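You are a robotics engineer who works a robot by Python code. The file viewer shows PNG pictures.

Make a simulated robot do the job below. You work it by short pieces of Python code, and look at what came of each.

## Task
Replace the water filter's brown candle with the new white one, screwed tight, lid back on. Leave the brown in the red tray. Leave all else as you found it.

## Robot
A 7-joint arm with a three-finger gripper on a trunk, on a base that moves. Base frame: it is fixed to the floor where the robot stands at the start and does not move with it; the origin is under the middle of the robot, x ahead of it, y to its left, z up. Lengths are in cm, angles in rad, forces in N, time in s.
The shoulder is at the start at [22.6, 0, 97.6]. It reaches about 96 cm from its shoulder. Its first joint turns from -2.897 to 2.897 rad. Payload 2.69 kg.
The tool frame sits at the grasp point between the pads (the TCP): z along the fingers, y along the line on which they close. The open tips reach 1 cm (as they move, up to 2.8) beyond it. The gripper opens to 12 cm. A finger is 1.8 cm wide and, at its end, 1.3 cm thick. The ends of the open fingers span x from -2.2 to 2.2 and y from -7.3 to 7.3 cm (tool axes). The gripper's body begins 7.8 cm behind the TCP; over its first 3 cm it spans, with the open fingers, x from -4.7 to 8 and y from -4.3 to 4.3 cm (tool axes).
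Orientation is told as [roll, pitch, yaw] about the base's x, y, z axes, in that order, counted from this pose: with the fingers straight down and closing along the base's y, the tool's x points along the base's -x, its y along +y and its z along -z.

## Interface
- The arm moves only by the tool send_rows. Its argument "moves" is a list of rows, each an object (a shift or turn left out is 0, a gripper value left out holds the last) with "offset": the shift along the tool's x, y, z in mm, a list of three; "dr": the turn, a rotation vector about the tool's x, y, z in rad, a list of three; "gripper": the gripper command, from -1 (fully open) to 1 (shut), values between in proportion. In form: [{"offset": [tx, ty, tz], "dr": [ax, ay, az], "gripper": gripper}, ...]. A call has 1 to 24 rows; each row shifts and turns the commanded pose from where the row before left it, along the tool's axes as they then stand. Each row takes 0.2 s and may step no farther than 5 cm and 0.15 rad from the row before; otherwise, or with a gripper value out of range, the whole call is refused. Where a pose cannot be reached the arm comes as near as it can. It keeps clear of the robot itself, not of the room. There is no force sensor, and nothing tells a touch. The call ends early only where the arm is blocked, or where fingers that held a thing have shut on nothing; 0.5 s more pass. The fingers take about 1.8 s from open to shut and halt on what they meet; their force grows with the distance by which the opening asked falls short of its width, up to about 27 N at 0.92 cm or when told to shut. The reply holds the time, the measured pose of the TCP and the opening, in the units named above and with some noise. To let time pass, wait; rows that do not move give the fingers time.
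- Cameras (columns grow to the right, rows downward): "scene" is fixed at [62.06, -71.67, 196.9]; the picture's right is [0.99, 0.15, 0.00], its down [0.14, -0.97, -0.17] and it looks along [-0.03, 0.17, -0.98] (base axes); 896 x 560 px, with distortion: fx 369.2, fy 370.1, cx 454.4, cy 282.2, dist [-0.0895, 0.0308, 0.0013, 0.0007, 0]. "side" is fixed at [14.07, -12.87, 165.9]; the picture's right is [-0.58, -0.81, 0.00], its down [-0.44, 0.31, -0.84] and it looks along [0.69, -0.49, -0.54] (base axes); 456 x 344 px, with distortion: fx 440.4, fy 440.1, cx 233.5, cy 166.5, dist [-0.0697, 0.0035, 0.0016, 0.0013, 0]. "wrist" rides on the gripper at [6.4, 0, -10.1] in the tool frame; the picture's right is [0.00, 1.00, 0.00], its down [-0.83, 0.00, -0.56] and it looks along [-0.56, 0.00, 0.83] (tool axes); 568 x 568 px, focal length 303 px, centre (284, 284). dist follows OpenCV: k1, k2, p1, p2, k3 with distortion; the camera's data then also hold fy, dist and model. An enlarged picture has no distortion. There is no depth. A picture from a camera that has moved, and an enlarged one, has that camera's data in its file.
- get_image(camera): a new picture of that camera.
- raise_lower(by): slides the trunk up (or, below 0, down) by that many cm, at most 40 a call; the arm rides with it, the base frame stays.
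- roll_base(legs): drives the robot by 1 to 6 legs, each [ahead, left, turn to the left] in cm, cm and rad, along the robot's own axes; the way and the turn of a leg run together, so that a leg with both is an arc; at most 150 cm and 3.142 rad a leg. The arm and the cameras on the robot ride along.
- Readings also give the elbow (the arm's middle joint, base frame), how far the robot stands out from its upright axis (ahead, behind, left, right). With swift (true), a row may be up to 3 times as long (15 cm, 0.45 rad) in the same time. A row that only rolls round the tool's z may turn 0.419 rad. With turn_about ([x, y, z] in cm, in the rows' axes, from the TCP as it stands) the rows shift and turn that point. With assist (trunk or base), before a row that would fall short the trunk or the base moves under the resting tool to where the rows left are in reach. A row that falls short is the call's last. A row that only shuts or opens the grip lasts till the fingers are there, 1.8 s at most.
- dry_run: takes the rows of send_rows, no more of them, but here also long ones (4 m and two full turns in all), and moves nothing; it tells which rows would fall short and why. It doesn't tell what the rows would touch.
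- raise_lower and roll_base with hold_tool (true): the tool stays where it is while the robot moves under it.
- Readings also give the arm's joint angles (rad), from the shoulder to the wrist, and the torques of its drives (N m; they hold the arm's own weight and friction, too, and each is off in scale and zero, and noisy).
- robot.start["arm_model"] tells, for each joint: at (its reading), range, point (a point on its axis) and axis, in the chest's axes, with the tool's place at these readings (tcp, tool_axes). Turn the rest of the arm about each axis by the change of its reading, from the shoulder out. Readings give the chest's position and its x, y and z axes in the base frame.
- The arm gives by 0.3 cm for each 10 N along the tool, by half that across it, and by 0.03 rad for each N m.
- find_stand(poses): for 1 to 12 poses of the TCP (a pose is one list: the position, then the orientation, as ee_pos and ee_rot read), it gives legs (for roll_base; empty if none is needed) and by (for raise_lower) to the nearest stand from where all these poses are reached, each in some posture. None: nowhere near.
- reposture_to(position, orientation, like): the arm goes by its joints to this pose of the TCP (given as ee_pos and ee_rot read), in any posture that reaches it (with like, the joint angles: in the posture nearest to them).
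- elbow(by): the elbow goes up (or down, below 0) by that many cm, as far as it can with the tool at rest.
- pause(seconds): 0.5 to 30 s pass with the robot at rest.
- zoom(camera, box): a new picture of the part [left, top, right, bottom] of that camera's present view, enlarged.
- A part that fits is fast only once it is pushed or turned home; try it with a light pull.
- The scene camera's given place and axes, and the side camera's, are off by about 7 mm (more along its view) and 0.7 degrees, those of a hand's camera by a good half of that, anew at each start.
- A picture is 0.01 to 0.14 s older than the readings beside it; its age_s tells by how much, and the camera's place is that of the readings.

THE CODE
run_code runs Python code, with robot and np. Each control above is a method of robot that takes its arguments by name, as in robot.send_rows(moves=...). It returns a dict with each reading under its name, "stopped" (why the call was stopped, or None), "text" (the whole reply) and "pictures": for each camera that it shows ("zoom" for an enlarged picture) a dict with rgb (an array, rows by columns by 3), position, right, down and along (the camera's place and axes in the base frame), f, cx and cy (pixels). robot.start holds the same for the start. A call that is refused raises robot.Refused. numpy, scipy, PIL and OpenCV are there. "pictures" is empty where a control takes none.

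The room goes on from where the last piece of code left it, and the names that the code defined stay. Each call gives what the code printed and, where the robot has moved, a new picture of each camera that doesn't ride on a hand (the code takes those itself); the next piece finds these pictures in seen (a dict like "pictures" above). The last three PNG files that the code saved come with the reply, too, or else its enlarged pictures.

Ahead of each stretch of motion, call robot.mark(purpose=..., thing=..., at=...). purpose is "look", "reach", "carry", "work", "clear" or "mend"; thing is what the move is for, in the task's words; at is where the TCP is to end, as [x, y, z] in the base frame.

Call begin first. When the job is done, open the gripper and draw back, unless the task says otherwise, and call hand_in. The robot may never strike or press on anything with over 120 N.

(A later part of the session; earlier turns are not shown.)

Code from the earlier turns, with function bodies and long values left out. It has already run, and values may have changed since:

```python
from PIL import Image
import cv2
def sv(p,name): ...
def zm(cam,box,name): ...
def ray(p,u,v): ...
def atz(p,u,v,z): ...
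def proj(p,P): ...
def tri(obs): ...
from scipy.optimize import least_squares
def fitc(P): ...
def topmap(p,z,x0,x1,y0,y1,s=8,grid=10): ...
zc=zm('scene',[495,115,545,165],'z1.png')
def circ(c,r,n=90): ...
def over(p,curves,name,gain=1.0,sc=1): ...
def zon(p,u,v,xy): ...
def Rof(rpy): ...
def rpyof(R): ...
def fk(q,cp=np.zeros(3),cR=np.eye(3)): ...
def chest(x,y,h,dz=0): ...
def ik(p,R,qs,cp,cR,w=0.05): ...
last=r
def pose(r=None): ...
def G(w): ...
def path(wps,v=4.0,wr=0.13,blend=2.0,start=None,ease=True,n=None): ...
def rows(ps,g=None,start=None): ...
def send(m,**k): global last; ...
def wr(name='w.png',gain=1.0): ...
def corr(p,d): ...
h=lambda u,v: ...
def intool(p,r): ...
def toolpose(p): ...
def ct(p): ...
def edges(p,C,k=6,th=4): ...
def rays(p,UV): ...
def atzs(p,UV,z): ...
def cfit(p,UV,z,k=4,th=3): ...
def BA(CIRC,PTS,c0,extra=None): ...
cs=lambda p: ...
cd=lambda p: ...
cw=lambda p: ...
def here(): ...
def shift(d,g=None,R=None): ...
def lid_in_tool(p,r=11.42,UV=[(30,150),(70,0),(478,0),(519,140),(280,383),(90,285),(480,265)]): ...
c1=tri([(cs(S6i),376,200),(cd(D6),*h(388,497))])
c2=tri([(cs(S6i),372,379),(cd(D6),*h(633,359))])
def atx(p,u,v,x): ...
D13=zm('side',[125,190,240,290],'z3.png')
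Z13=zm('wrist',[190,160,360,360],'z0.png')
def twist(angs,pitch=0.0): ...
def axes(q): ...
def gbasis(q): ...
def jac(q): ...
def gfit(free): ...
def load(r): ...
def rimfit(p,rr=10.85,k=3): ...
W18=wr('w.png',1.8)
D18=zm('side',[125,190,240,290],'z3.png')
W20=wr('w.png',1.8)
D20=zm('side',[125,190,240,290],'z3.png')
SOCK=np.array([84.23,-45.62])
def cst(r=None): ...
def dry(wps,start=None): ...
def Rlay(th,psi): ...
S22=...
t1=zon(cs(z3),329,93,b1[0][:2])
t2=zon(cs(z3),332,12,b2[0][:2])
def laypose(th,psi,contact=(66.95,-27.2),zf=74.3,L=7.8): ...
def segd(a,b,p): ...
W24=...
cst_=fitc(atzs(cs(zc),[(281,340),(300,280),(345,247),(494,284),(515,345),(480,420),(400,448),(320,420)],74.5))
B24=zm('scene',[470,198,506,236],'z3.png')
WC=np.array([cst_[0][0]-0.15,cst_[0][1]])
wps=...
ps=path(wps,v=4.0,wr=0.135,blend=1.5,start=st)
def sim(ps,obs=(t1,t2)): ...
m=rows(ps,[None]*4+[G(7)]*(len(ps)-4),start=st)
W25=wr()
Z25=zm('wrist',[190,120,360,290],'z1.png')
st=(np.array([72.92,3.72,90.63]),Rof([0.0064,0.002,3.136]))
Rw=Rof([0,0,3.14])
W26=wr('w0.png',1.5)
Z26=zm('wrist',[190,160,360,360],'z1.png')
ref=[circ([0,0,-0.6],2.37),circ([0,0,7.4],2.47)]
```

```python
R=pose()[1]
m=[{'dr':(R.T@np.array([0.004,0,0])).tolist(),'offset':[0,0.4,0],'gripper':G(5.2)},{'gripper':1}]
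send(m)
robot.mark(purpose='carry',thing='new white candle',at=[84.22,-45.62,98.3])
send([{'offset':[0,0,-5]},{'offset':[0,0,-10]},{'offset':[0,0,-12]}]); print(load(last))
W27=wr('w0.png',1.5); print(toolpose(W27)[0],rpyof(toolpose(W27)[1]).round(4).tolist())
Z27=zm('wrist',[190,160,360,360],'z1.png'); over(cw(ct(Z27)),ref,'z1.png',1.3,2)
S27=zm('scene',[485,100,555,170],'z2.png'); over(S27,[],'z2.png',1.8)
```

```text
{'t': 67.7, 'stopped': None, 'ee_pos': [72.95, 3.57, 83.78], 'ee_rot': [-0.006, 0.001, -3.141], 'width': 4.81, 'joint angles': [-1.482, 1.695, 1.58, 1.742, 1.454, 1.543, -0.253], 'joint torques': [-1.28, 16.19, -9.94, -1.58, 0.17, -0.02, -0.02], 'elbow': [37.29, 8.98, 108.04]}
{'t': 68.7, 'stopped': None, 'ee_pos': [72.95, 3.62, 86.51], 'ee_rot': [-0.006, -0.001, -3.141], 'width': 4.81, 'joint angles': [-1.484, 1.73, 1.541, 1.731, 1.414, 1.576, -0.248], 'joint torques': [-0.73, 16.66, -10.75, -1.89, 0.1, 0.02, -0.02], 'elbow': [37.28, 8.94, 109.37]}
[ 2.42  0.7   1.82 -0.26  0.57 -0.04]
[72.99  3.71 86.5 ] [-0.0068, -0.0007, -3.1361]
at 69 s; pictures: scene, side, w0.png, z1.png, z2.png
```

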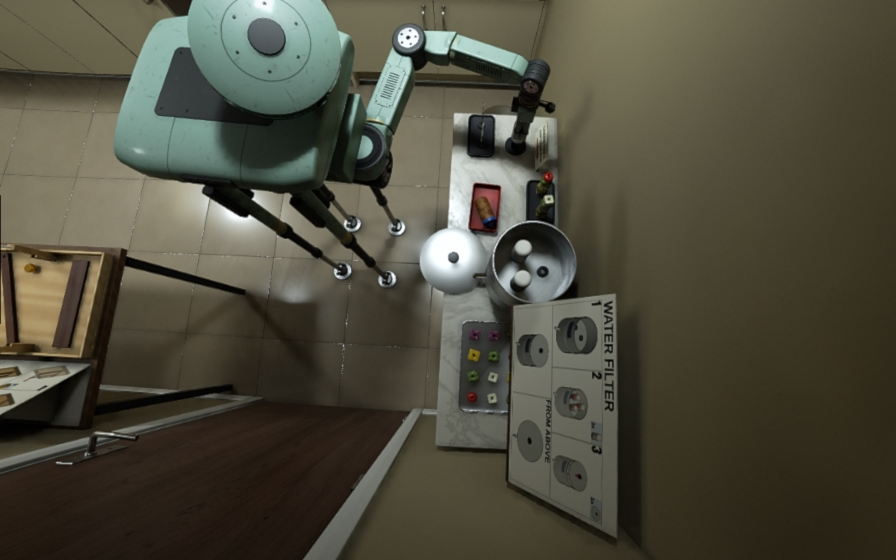

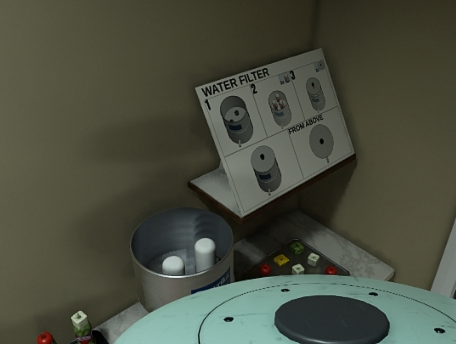

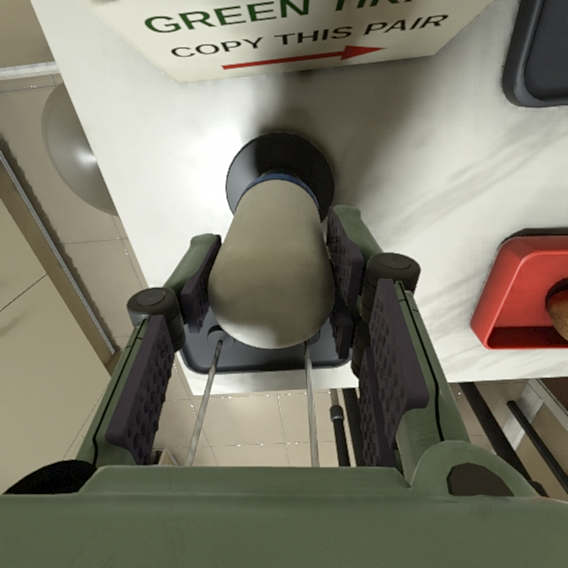

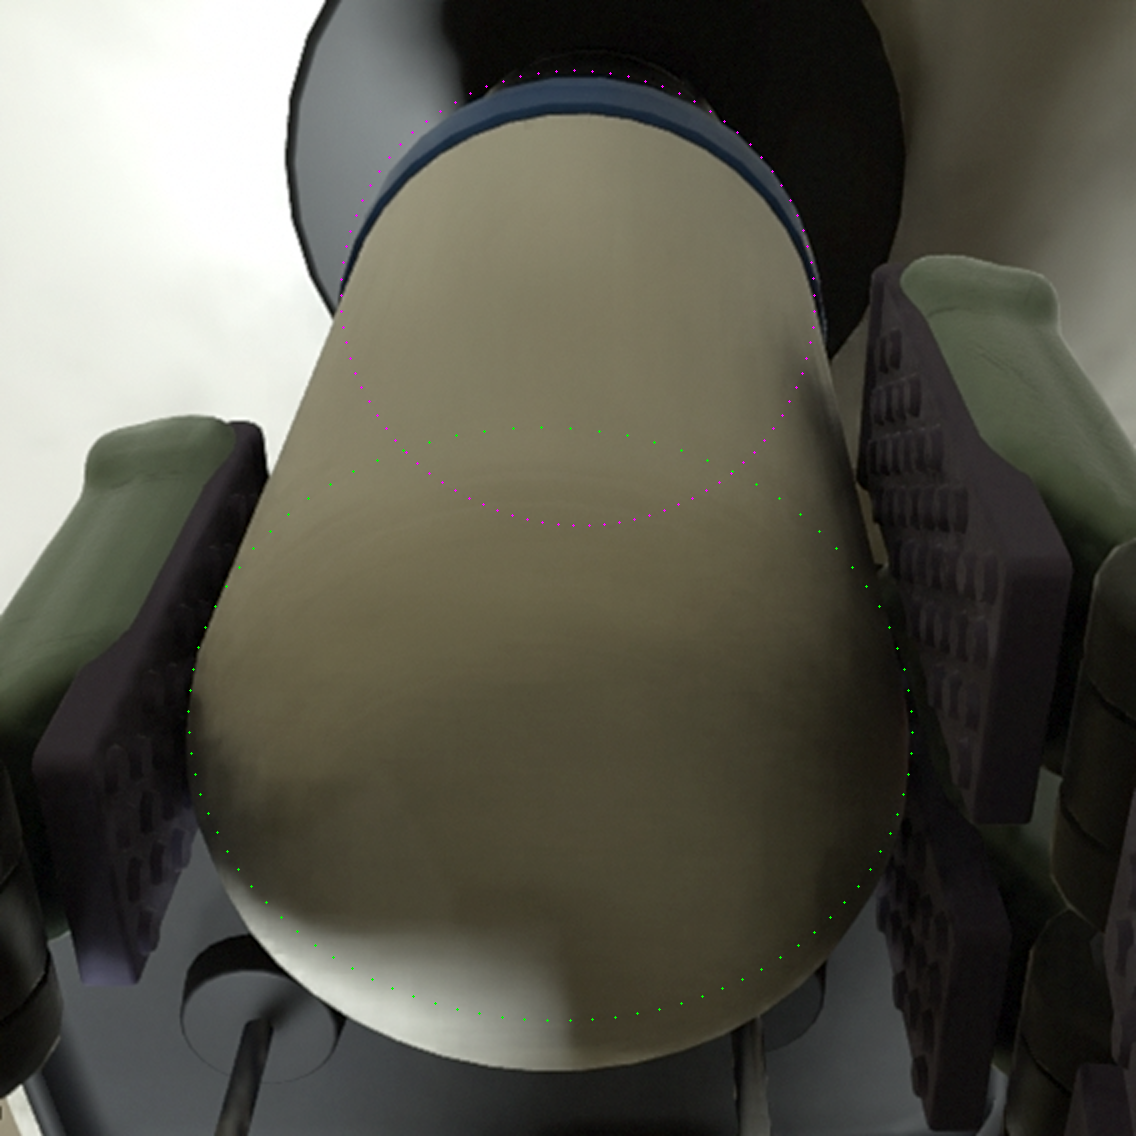

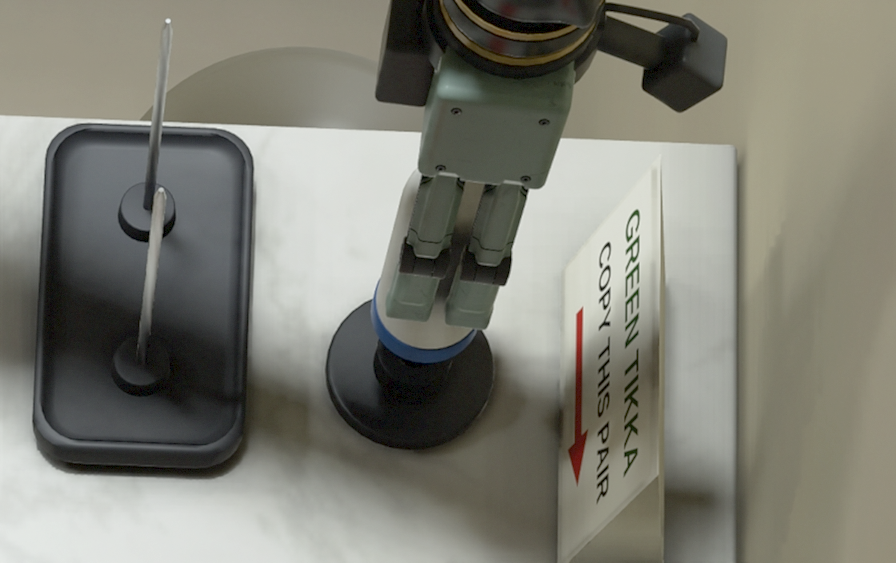

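```python
st=(np.array([72.97,3.66,86.5]),Rof([-0.002,-0.0005,3.144]))
wps=[([73.1,3.2,96],Rof([0,0,3.35])),([75,-8,108.5],Rof([0,0,3.85])),([79,-26,113.3],Rof([0,0,4.4])),([84.22,-45.6,113.3],Rof([0,0,5.0])),([84.22,-45.6,109.5],Rof([0,0,5.03]))]
ps=path(wps,v=4.1,wr=0.135,blend=1.5,start=st); sim(ps)
m=rows(ps,start=st); d=robot.dry_run(moves=m+[{'offset':[0,0,120]}])['text']; print(d)
if d.startswith('every'):
    send(m); r28=last
    W28=wr('w0.png',1.5); print(toolpose(W28)[0],rpyof(toolpose(W28)[1]).round(4).tolist())
    Z28=zm('wrist',[230,125,330,225],'z1.png'); over(cw(Z28),[circ([*SOCK,90.0],1.66),circ([*SOCK,90.0],0.93)],'z1.png',2,2)
    S28=zm('scene',[500,225,590,295],'z2.png'); over(S28,[],'z2.png',1.8)
```

```text
[73.    3.55 88.75] [-1.48  1.76  1.51  1.72  1.38  1.6  -0.29] 0.0 [ 37.27   8.83 110.46] clear [13.1, 14.1]
[73.06  3.35 92.83] [-1.47  1.82  1.46  1.69  1.31  1.65 -0.37] 0.0 [ 37.43   8.3  112.62] clear [13.1, 14.3]
[73.23  2.44 96.62] [-1.46  1.87  1.42  1.66  1.25  1.69 -0.47] 0.0 [ 37.83   7.58 114.74] clear [14.0, 15.8]
[73.66 -0.12 99.71] [-1.43  1.93  1.39  1.65  1.19  1.71 -0.64] 0.0 [ 38.7    6.6  116.86] clear [15.5, 18.6]
[ 74.12  -2.83 102.73] [-1.4   2.    1.36  1.64  1.13  1.73 -0.8 ] 0.0 [ 39.65   5.37 119.01] clear [17.8, 21.8]
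[ 74.58  -5.55 105.76] [-1.36  2.06  1.34  1.61  1.06  1.75 -0.96] 0.0 [ 40.63   3.91 121.16] clear [20.7, 25.2]
[ 75.12  -8.49 108.39] [-1.31  2.13  1.34  1.58  1.    1.76 -1.11] 0.0 [ 41.7    2.24 123.16] clear [23.8, 28.8]
[ 75.94 -12.23 109.63] [-1.24  2.16  1.34  1.57  0.96  1.76 -1.3 ] 0.0 [ 43.34   0.7  124.3 ] clear [26.6, 32.2]
[ 76.8  -16.1  110.66] [-1.15  2.16  1.32  1.55  0.97  1.79 -1.5 ] 0.0 [ 45.64  -0.57 124.36] clear [29.7, 35.7]
[ 77.66 -19.96 111.69] [-1.05  2.16  1.3   1.52  0.97  1.82 -1.7 ] 0.0 [ 48.07  -2.19 124.4 ] clear [33.0, 37.1]
[ 78.52 -23.83 112.71] [-0.95  2.16  1.3   1.48  0.98  1.85 -1.89] 0.0 [ 50.53  -4.2  124.41] clear [34.6, 37.1]
[ 79.46 -27.73 113.28] [-0.83  2.16  1.31  1.43  0.99  1.87 -2.07] 0.0 [ 52.89  -6.57 124.38] clear [34.3, 37.4]
[ 80.51 -31.68 113.3 ] [-0.72  2.16  1.34  1.37  1.01  1.87 -2.24] 0.0 [ 55.05  -9.25 124.29] clear [34.4, 38.1]
[ 81.57 -35.63 113.3 ] [-0.59  2.16  1.38  1.3   1.02  1.88 -2.4 ] 0.0 [ 56.99 -12.3  124.18] clear [35.0, 39.3]
[ 82.62 -39.59 113.3 ] [-0.47  2.16  1.43  1.21  1.04  1.88 -2.55] 0.0 [ 58.62 -15.74 124.04] clear [36.0, 41.0]
[ 83.66 -43.49 113.25] [-0.33  2.16  1.49  1.11  1.05  1.89 -2.68] 0.0 [ 59.85 -19.51 123.87] clear [37.6, 43.2]
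[ 84.2  -45.53 111.27] [-0.29  2.14  1.52  1.11  1.06  1.85 -2.77] 0.0 [ 60.61 -20.73 123.12] clear [37.6, 43.4]
[ 84.22 -45.6  109.5 ] [-0.31  2.12  1.53  1.15  1.07  1.82 -2.81] 0.0 [ 60.85 -20.06 122.55] clear [36.8, 42.6]
every row is in reach
{'t': 72.8, 'stopped': None, 'ee_pos': [84.11, -45.87, 109.32], 'ee_rot': [-0.002, 0.002, -1.257], 'width': 4.81, 'joint angles': [-0.309, 2.129, 1.539, 1.162, 1.059, 1.812, -2.805], 'joint torques': [-1.35, 18.44, -8.46, -4.02, 0.13, 0.12, -0.02], 'elbow': [60.77, -20.05, 122.57]}
[ 84.12 -45.79 109.32] [-0.003, 0.0032, -1.2528]
at 73 s; pictures: scene, side, w0.png, z1.png, z2.png
```

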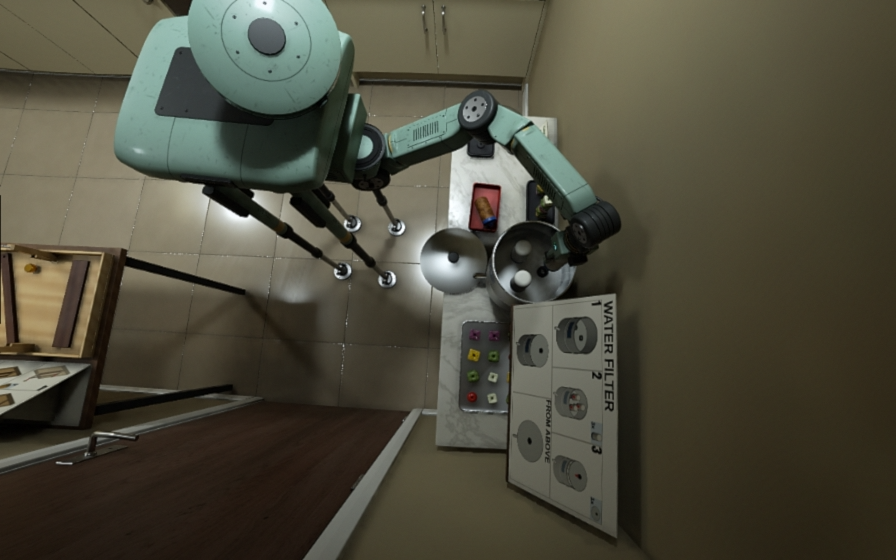

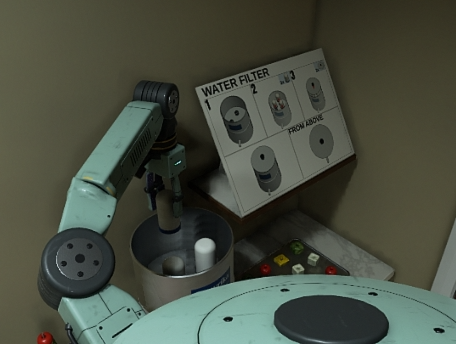

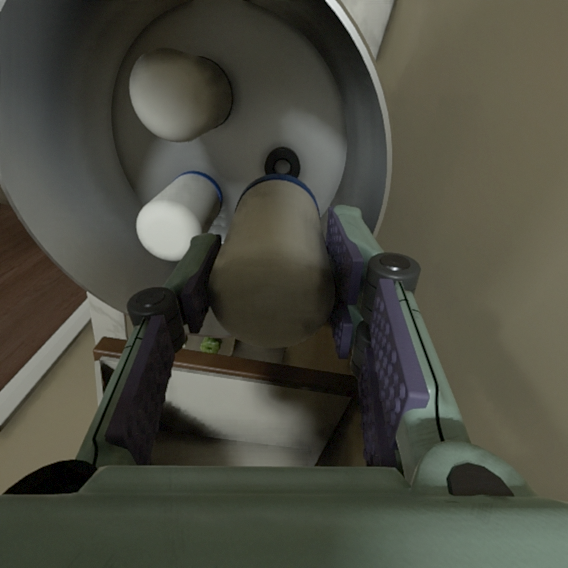

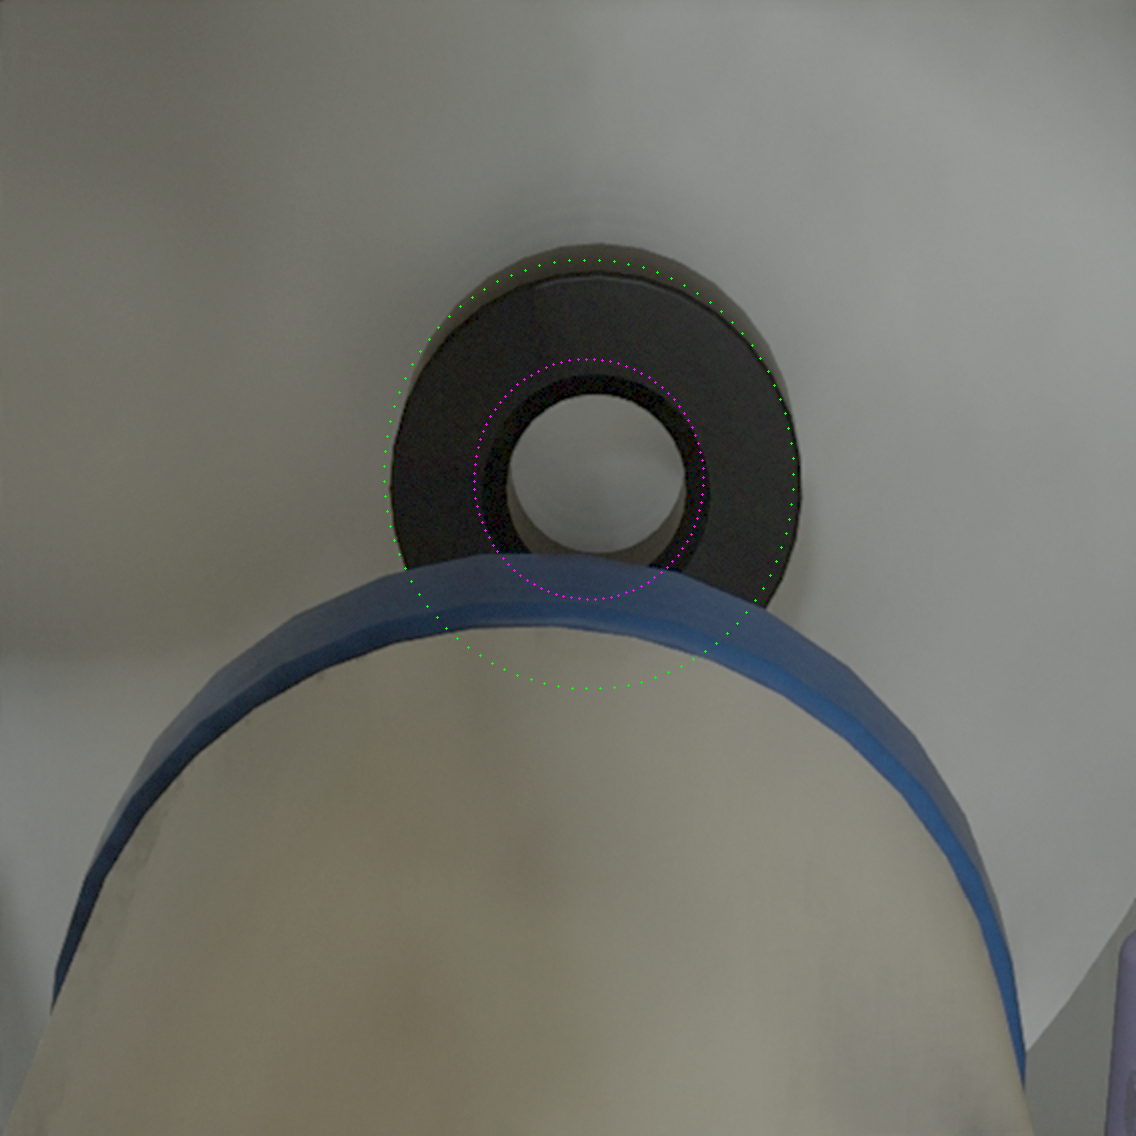

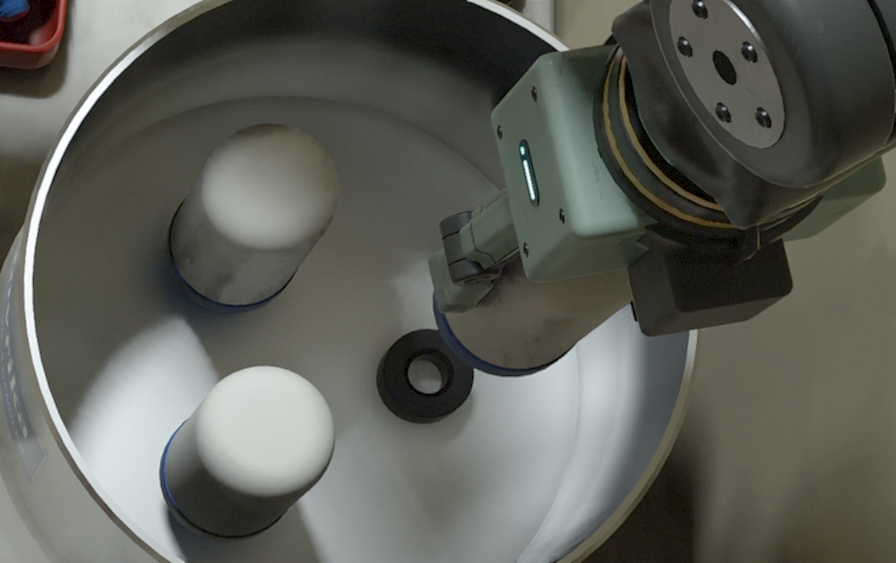

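```python
q=cw(ct(Z28))
sc_=fitc(atzs(q,[h(391,487),h(595,272),h(801,492),h(450,335),h(742,337),h(402,560),h(775,595)],19.3)); print(sc_)
print('collar',fitc(atzs(q,[h(530,553),h(300,612),h(770,617),h(160,740),h(915,738)],7.3)))
off=(sc_[0]-np.array([-0.04,0.01]))*10; print(off)
m=[{'offset':[off[0]*f,off[1]*f,dz]} for f,dz in [(0.3,15),(0.4,28),(0.3,28),(0,16),(0,7)]]
send(m); r29=last; print(load(last))
W29=wr('w0.png',1.5); print(toolpose(W29)[0],rpyof(toolpose(W29)[1]).round(4).tolist())
def blend(a,b,name,sc=2,g=1.6):
    A=(cv2.cvtColor(a['rgb'],cv2.COLOR_RGB2GRAY)/255.)**(1/g); B=(cv2.cvtColor(b['rgb'],cv2.COLOR_RGB2GRAY)/255.)**(1/g)
    Image.fromarray(cv2.resize((np.dstack([A,B,B])*255).astype(np.uint8),None,fx=sc,fy=sc,interpolation=cv2.INTER_CUBIC)).save(name)
S29=zm('scene',[520,245,570,290],'z2.png')
D29=zm('side',[125,190,240,290],'z3.png'); blend(D29,D18,'z3.png')
T=(toolpose(W29)[0]+pose()[0])/2
so=fitc(atzs(cs(S22),[(384,333),(429,289),(474,333),(429,377)],90.1))[0]
over(cs(S29),[circ([*so,T[2]-7.3],2.47),circ([*so,90.1],1.66)],'z2.png',2.2,2)
```

```text
(array([-0.03,  0.27]), np.float64(1.670063765519207), np.float64(0.004344838820729904))
collar (array([0.01, 0.06]), np.float64(2.413609256473661), np.float64(0.00760400787337564))
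[0.05 2.63]
{'t': 74.2, 'stopped': None, 'ee_pos': [84.38, -45.62, 99.89], 'ee_rot': [-0.004, 0.002, -1.258], 'width': 4.81, 'joint angles': [-0.374, 2.016, 1.585, 1.353, 1.131, 1.655, -2.873], 'joint torques': [-1.12, 18.17, -9.19, -3.47, 0.22, 0.01, -0.06], 'elbow': [62.03, -17.65, 118.8]}
[-0.01 -0.14  0.97  0.04 -0.03 -0.  ]
[ 84.44 -45.46  99.91] [-0.0028, 0.0047, -1.254]
at 74 s; pictures: scene, side, w0.png, z3.png, z2.png
```

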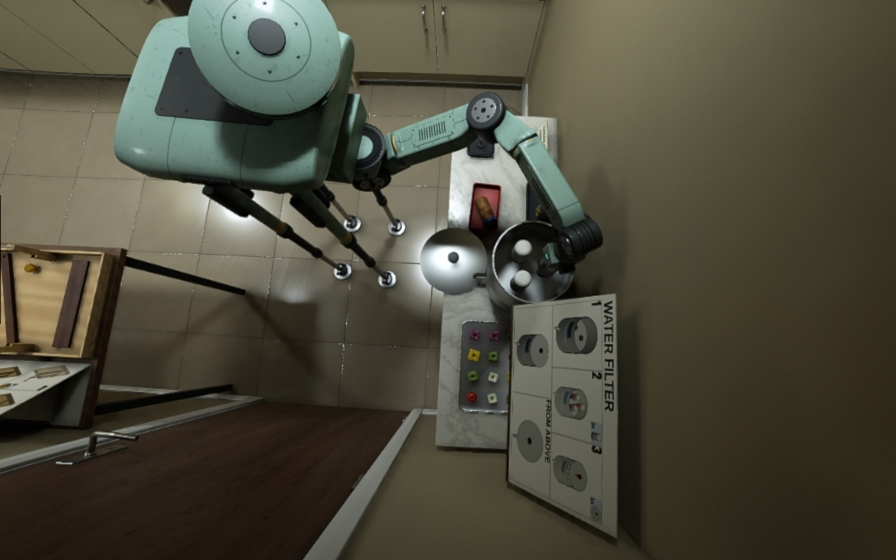

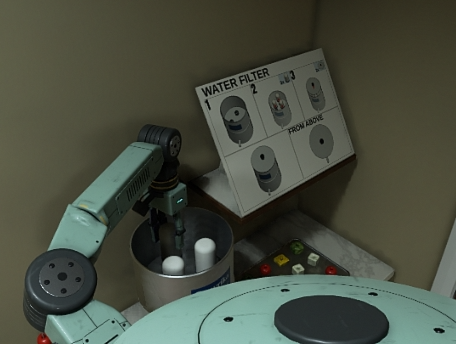

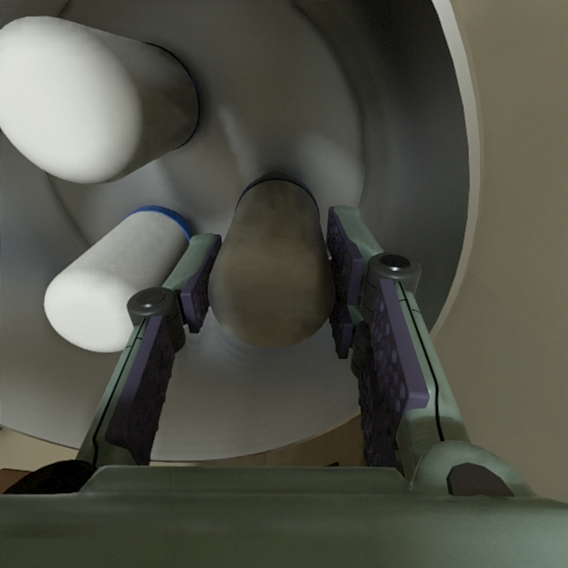

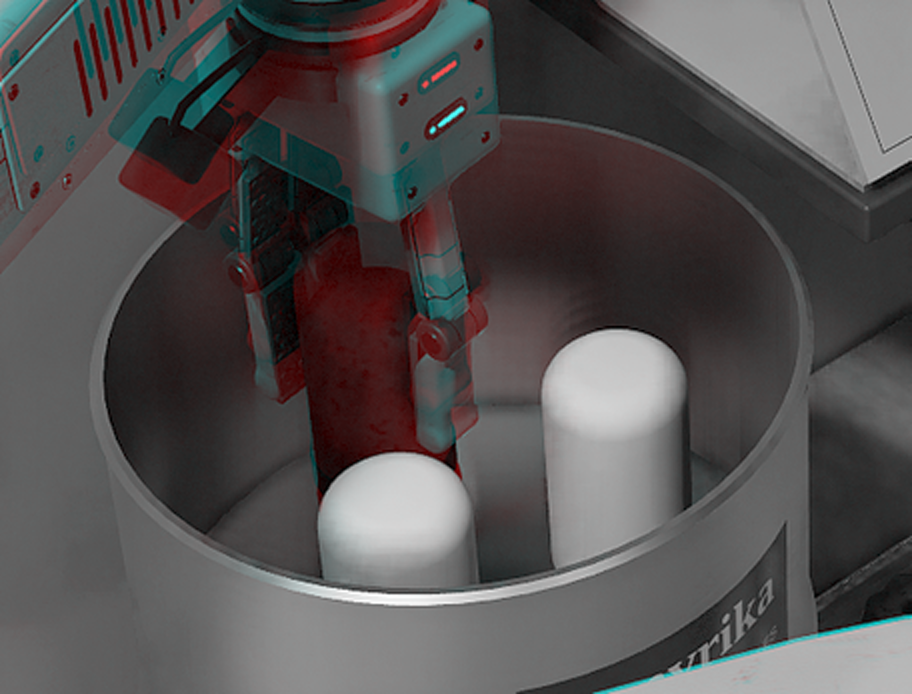

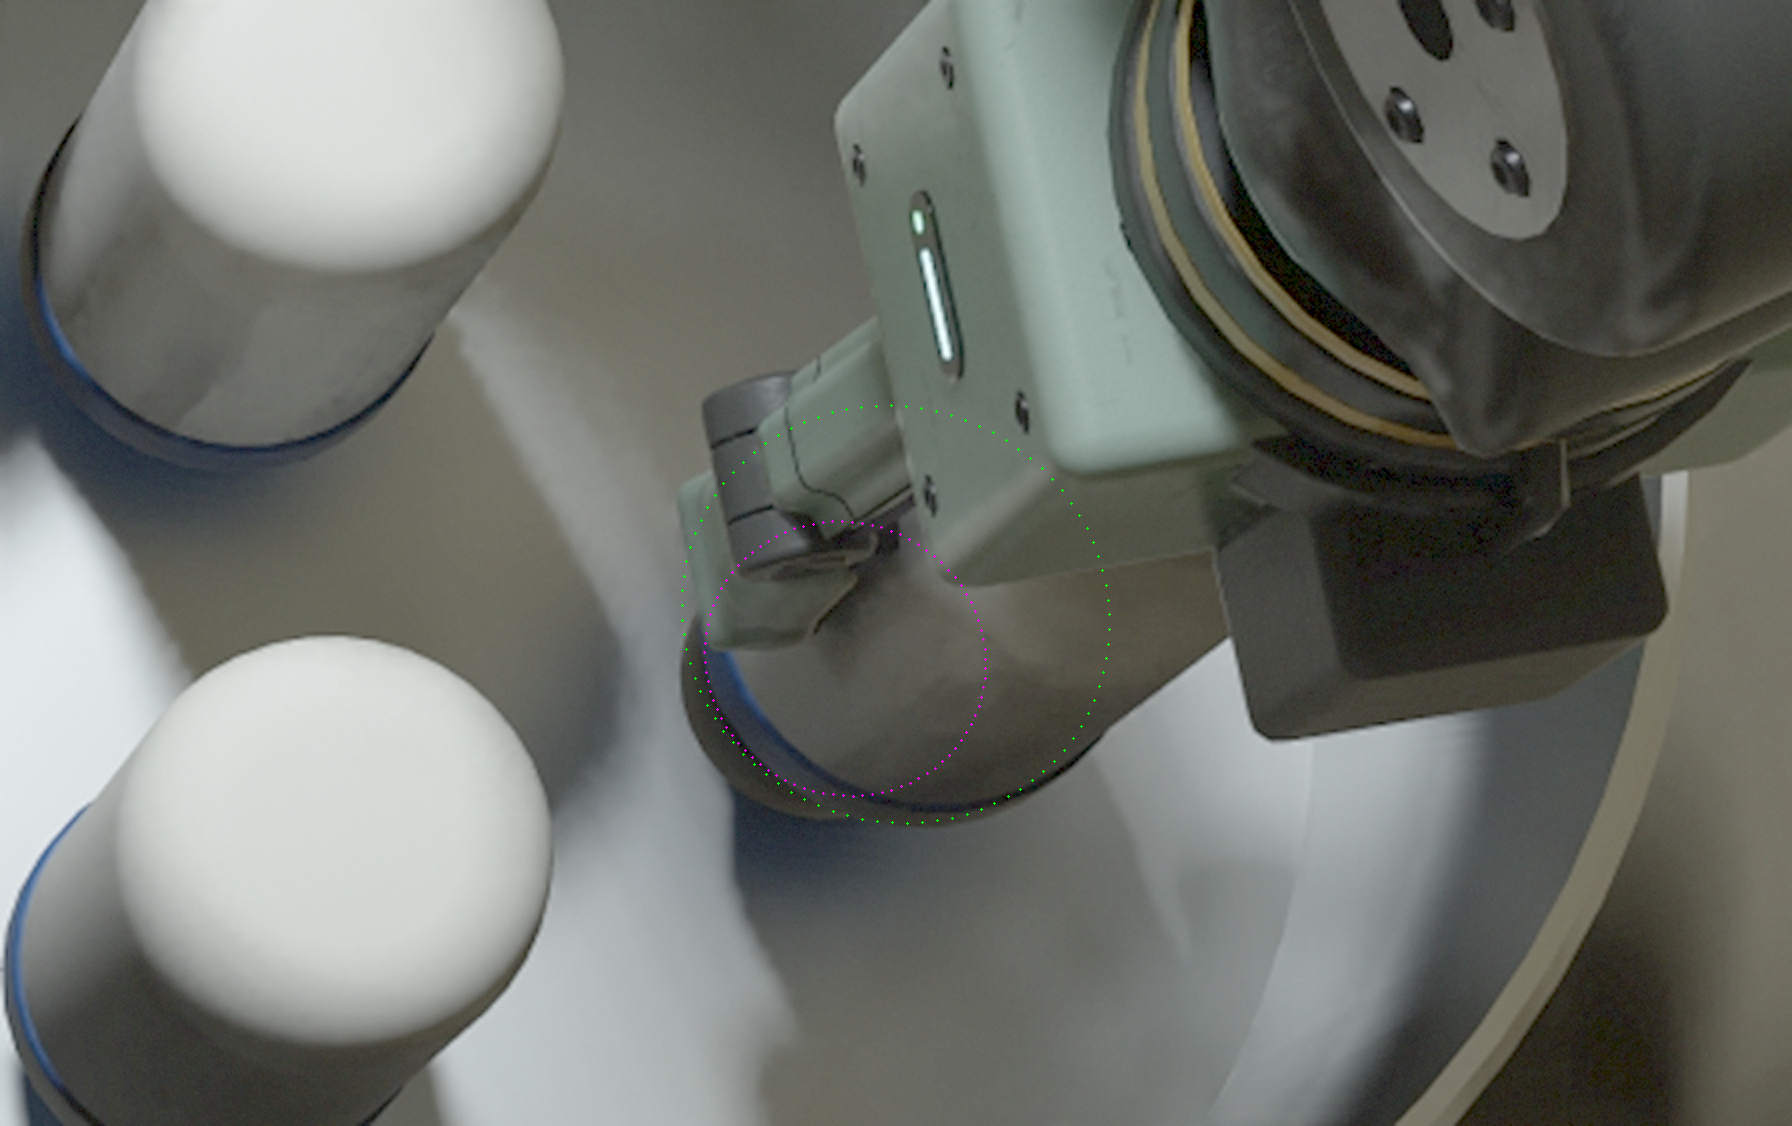

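```python
def nb(p,zt):
    # neighbour candles' dome circles and rim, in the tool frame
    out=[]
    for c in (c1[0],c2[0]):
        q=cw(p); C=circ([c[0]-0.1,c[1]-0.1,90.3],2.45,120)
        v=q['position'][:2]-c[:2]; v/=np.linalg.norm(v); C=C[np.argsort(np.arctan2((C[:,:2]-c[:2])@[-v[1],v[0]],(C[:,:2]-c[:2])@v))]; C=C[(C[:,:2]-c[:2])@v>1.0]
        C=C[np.r_[True,np.linalg.norm(np.diff(C,axis=0),axis=1)>1e-6]]
        E=edges(q,C,4,2.5); P=atzs(cw(ct(p)),E,zt-90.3)[:,:2]
        s=least_squares(lambda x:np.linalg.norm(P-x,axis=1)-2.45,(toolpose(p)[1].T@(c-toolpose(p)[0]))[:2],loss='cauchy',f_scale=0.03); out+=[s.x,len(E)]
    return out
for p,zt in [(W18,98.26),(W20,98.2),(W29,99.9)]: print(nb(p,zt),rimfit(p))
Z29=zm('wrist',[230,140,330,240],'z1.png'); over(Z29,[],'z1.png',2.6,2)
E=[h(*q) for q in [(920,827),(980,816),(1030,795),(860,818)]]; P=atzs(cs(S29),E,99.9-7.3)[:,:2]
print(least_squares(lambda x:np.linalg.norm(P-x,axis=1)-2.45,so).x,so)
over(S29,[],'z2.png',3,2)
```

```text
[array([ 5.82, -6.25]), 41, array([-2.48, -8.21]), 42] ([84.211, -45.661, 98.286], 69)
[array([ 5.76, -6.33]), 40, array([-2.51, -8.18]), 41] ([84.126, -45.614, 98.284], 65)
[array([ 5.62, -6.69]), 41, array([-2.89, -8.64]), 41] ([84.668, -45.517, 99.755], 76)
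[ 84.47 -45.59] [ 84.3  -45.55]
at 74 s; pictures: z1.png, z2.png
```

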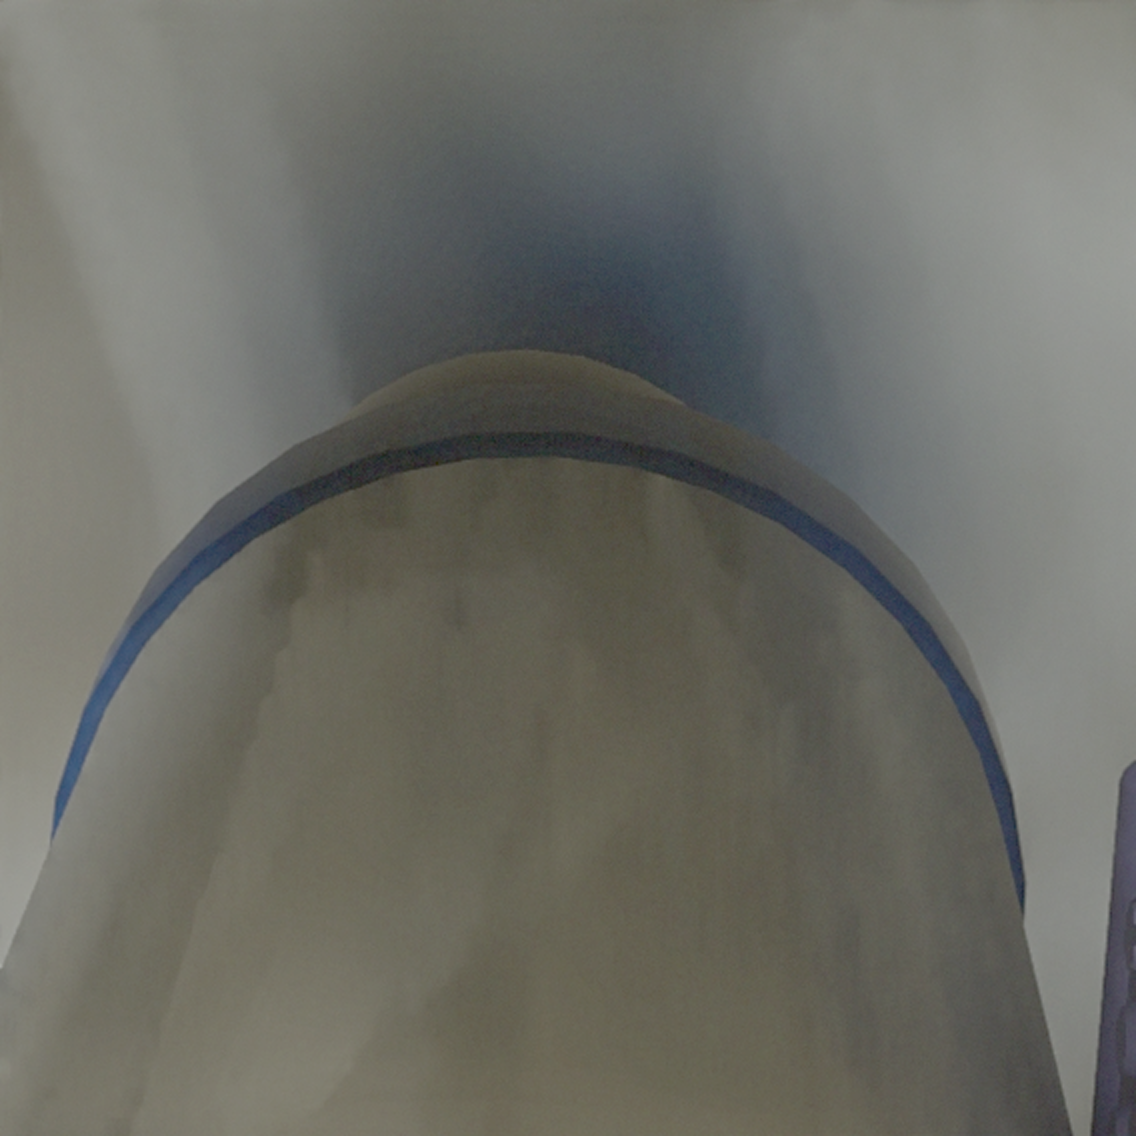

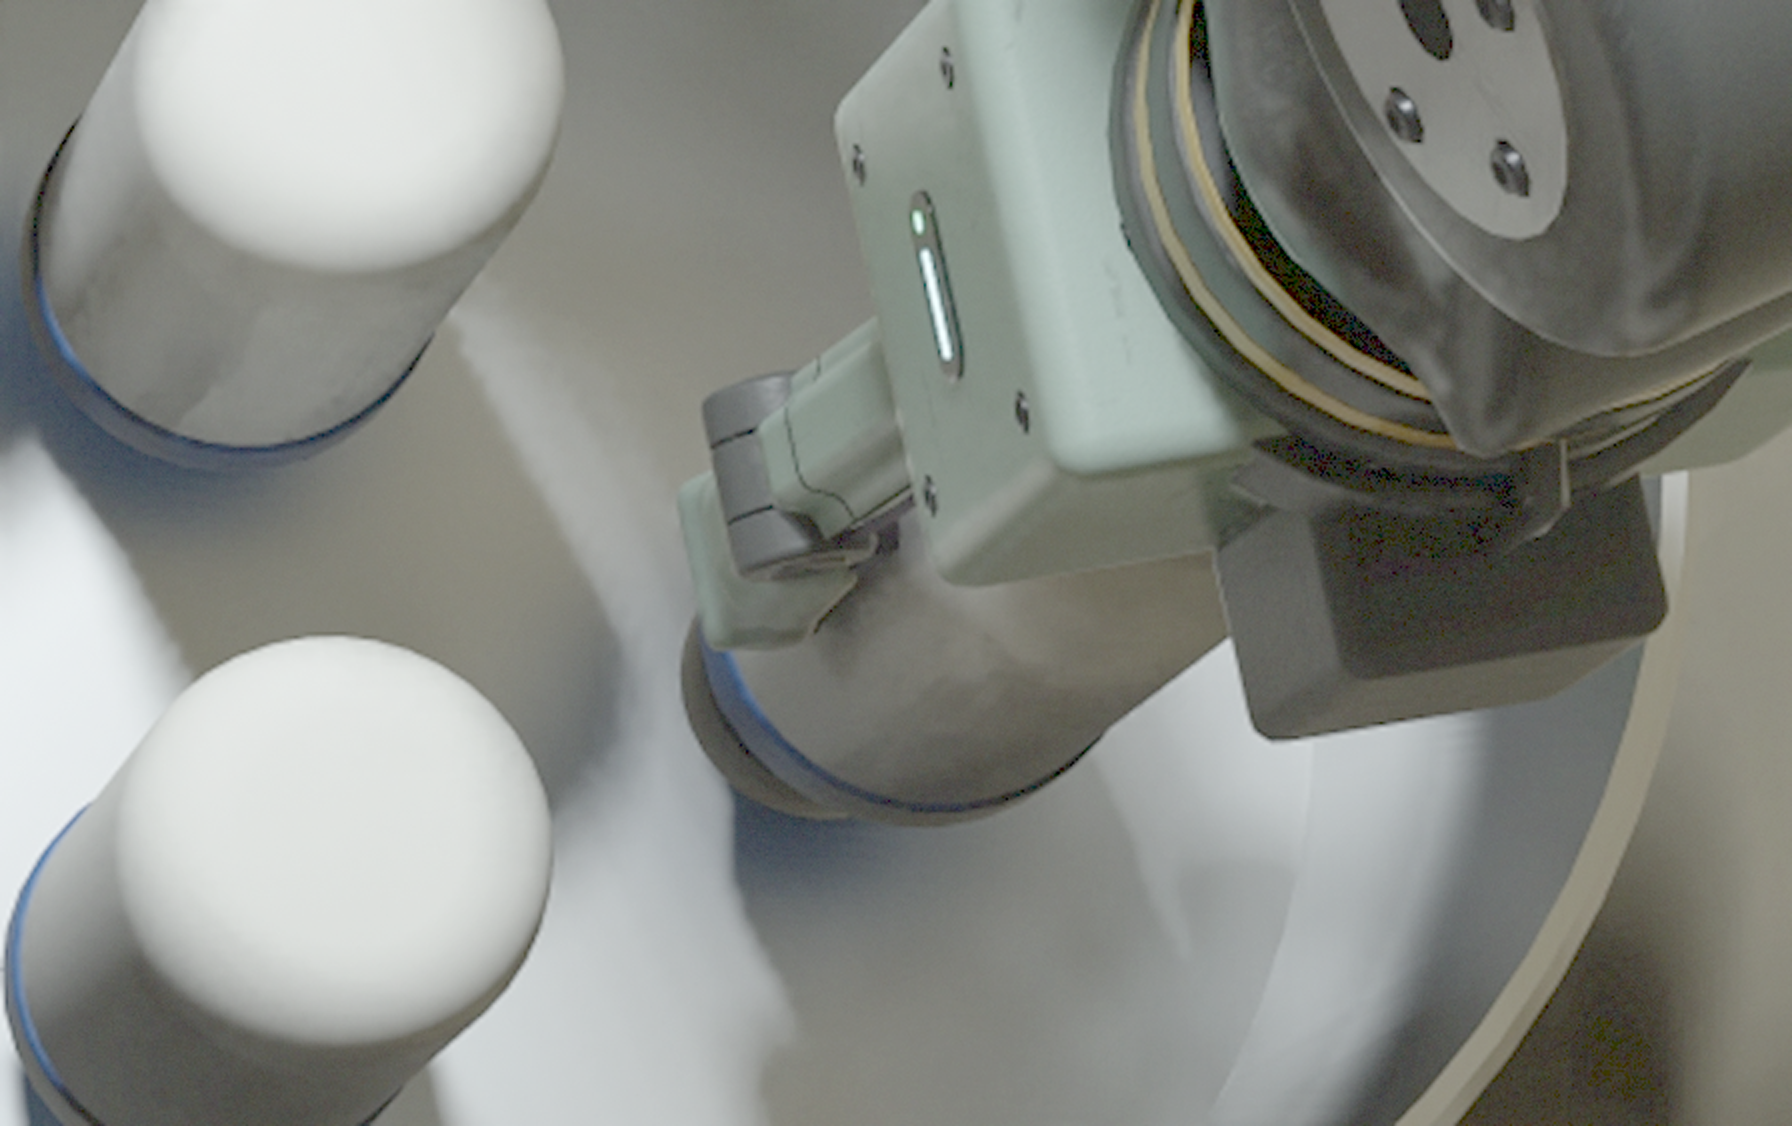

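```python
q=cw(ct(Z28)); print('base z',atx(q,*h(598,243),-0.03+1.67))
zb=atx(q,*h(598,243),-0.03+1.67)[2]-9.4
P=atzs(cw(ct(Z29)),[h(348,418),h(420,371),h(520,349),h(615,366),h(688,406)],zb)[:,:2]
s=least_squares(lambda x:np.linalg.norm(P-x,axis=1)-1.67,[0,0]); print(zb,s.x,s.fun, pose()[1]@np.r_[s.x,0])
```

```text
base z [ 1.64  0.29 20.59]
11.185720356779589 [-0.01 -0.09] [-0.01  0.    0.01  0.   -0.01] [-0.08 -0.04  0.  ]
at 74 s; pictures: none, as the robot has not moved
```

```python
send([{'offset':[0,-1.6,5]},{'offset':[0,0,5]},{'offset':[0,0,4]},{'offset':[0,0,3]},{'offset':[0,0,1.8]}]); print(load(last))
W30=wr('w0.png',1.5); print(toolpose(W30)[0],rpyof(toolpose(W30)[1]).round(4).tolist(),rimfit(W30))
D30=zm('side',[125,190,240,290],'z3.png'); blend(D30,D20,'z3.png'); over(D30,[],'z2.png',1.8,2)
Z30=zm('wrist',[190,160,360,360],'z1.png'); blend(Z30,Z27,'z1.png',1)
```

```text
{'t': 75.3, 'stopped': None, 'ee_pos': [84.24, -45.6, 98.38], 'ee_rot': [-0.004, 0.002, -1.258], 'width': 4.81, 'joint angles': [-0.382, 2.0, 1.597, 1.386, 1.141, 1.628, -2.889], 'joint torques': [-1.01, 14.81, -7.19, -1.99, -0.2, 0.18, 0.02], 'elbow': [62.47, -17.06, 118.29]}
[-1.72  0.43 -5.97 -0.18  0.03 -0.08]
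[ 84.27 -45.36  98.35] [-0.0018, 0.0015, -1.2533] ([84.384, -45.467, 98.361], 63)
at 75 s; pictures: scene, side, z3.png, z2.png, z1.png
```

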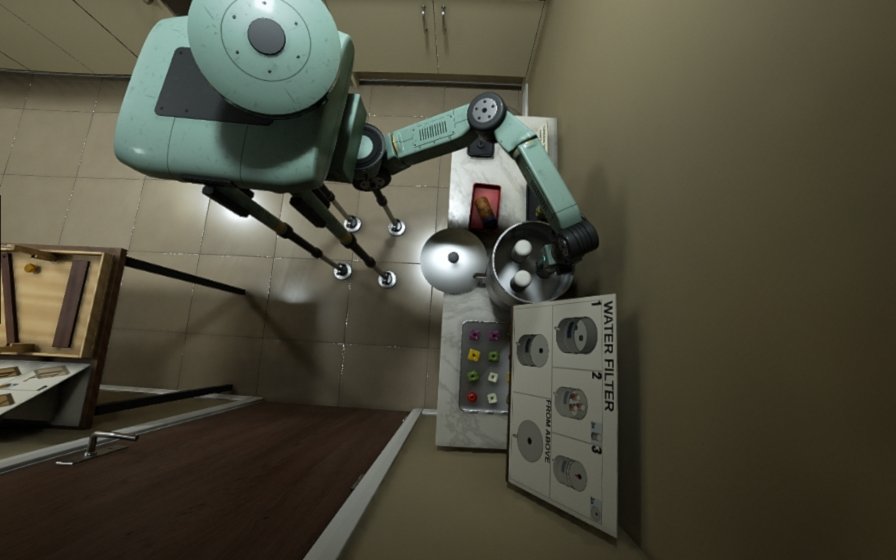

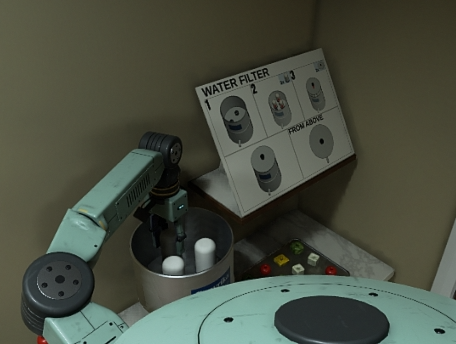

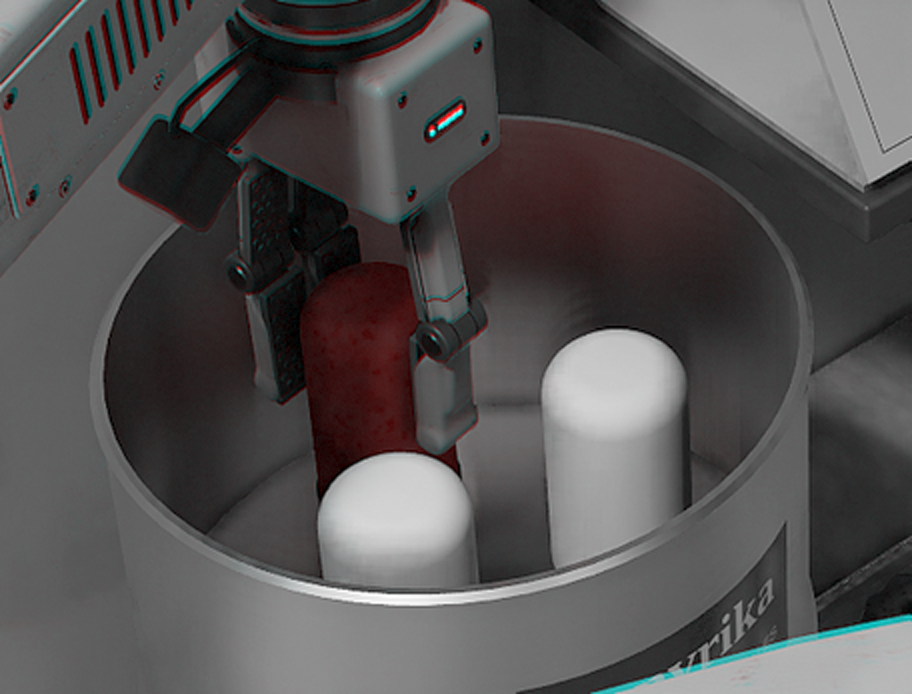

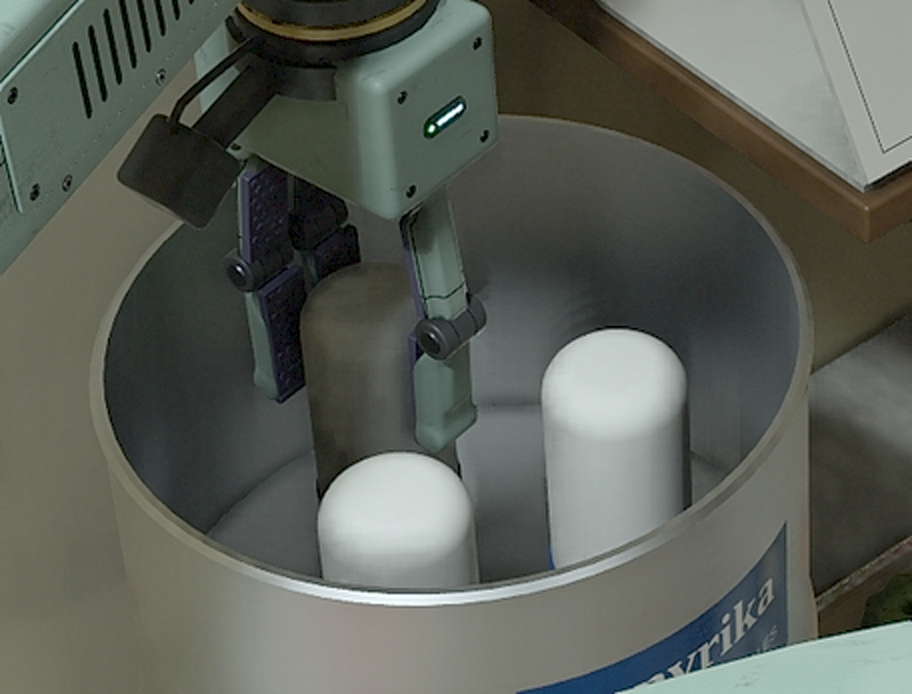

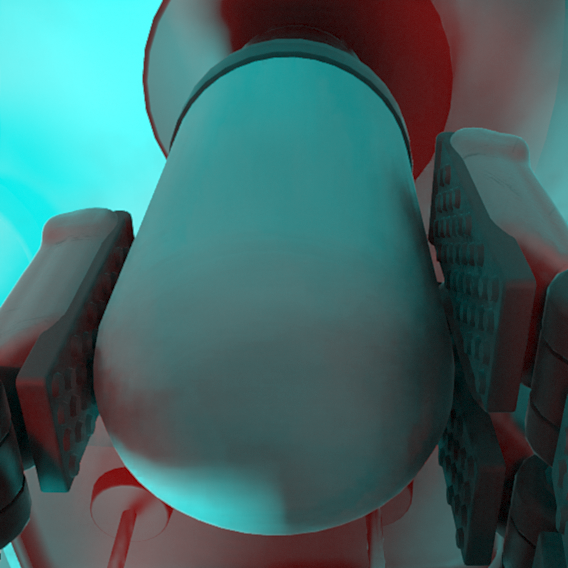

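```python
robot.mark(purpose='work',thing='new white candle',at=[84.23,-45.6,97.7])
send(twist([0.15,0.28]+[0.37]*14+[0.17],0.2)); print(load(last))
W31=wr('w0.png',1.5); print(toolpose(W31)[0])
D31=zm('side',[125,190,240,290],'z3.png'); over(D31,[],'z2.png',1.8,2); blend(D31,D13,'z3.png')
Z31=zm('wrist',[190,160,360,360],'z1.png'); blend(Z31,Z30,'z1.png',1)
```

```text
{'t': 79.1, 'stopped': None, 'ee_pos': [84.21, -45.49, 98.01], 'ee_rot': [-0.003, -0.001, -0.744], 'width': 4.81, 'joint angles': [-0.367, 1.803, 1.368, 1.391, 1.37, 1.806, 2.819], 'joint torques': [-0.5, 16.01, -7.62, -1.45, 0.28, 0.19, -0.04], 'elbow': [64.4, -16.53, 112.56]}
[ 2.46 -2.04 -4.29  0.64  0.59 -0.03]
[ 84.23 -45.51  98.15]
at 79 s; pictures: scene, side, z2.png, z3.png, z1.png
```

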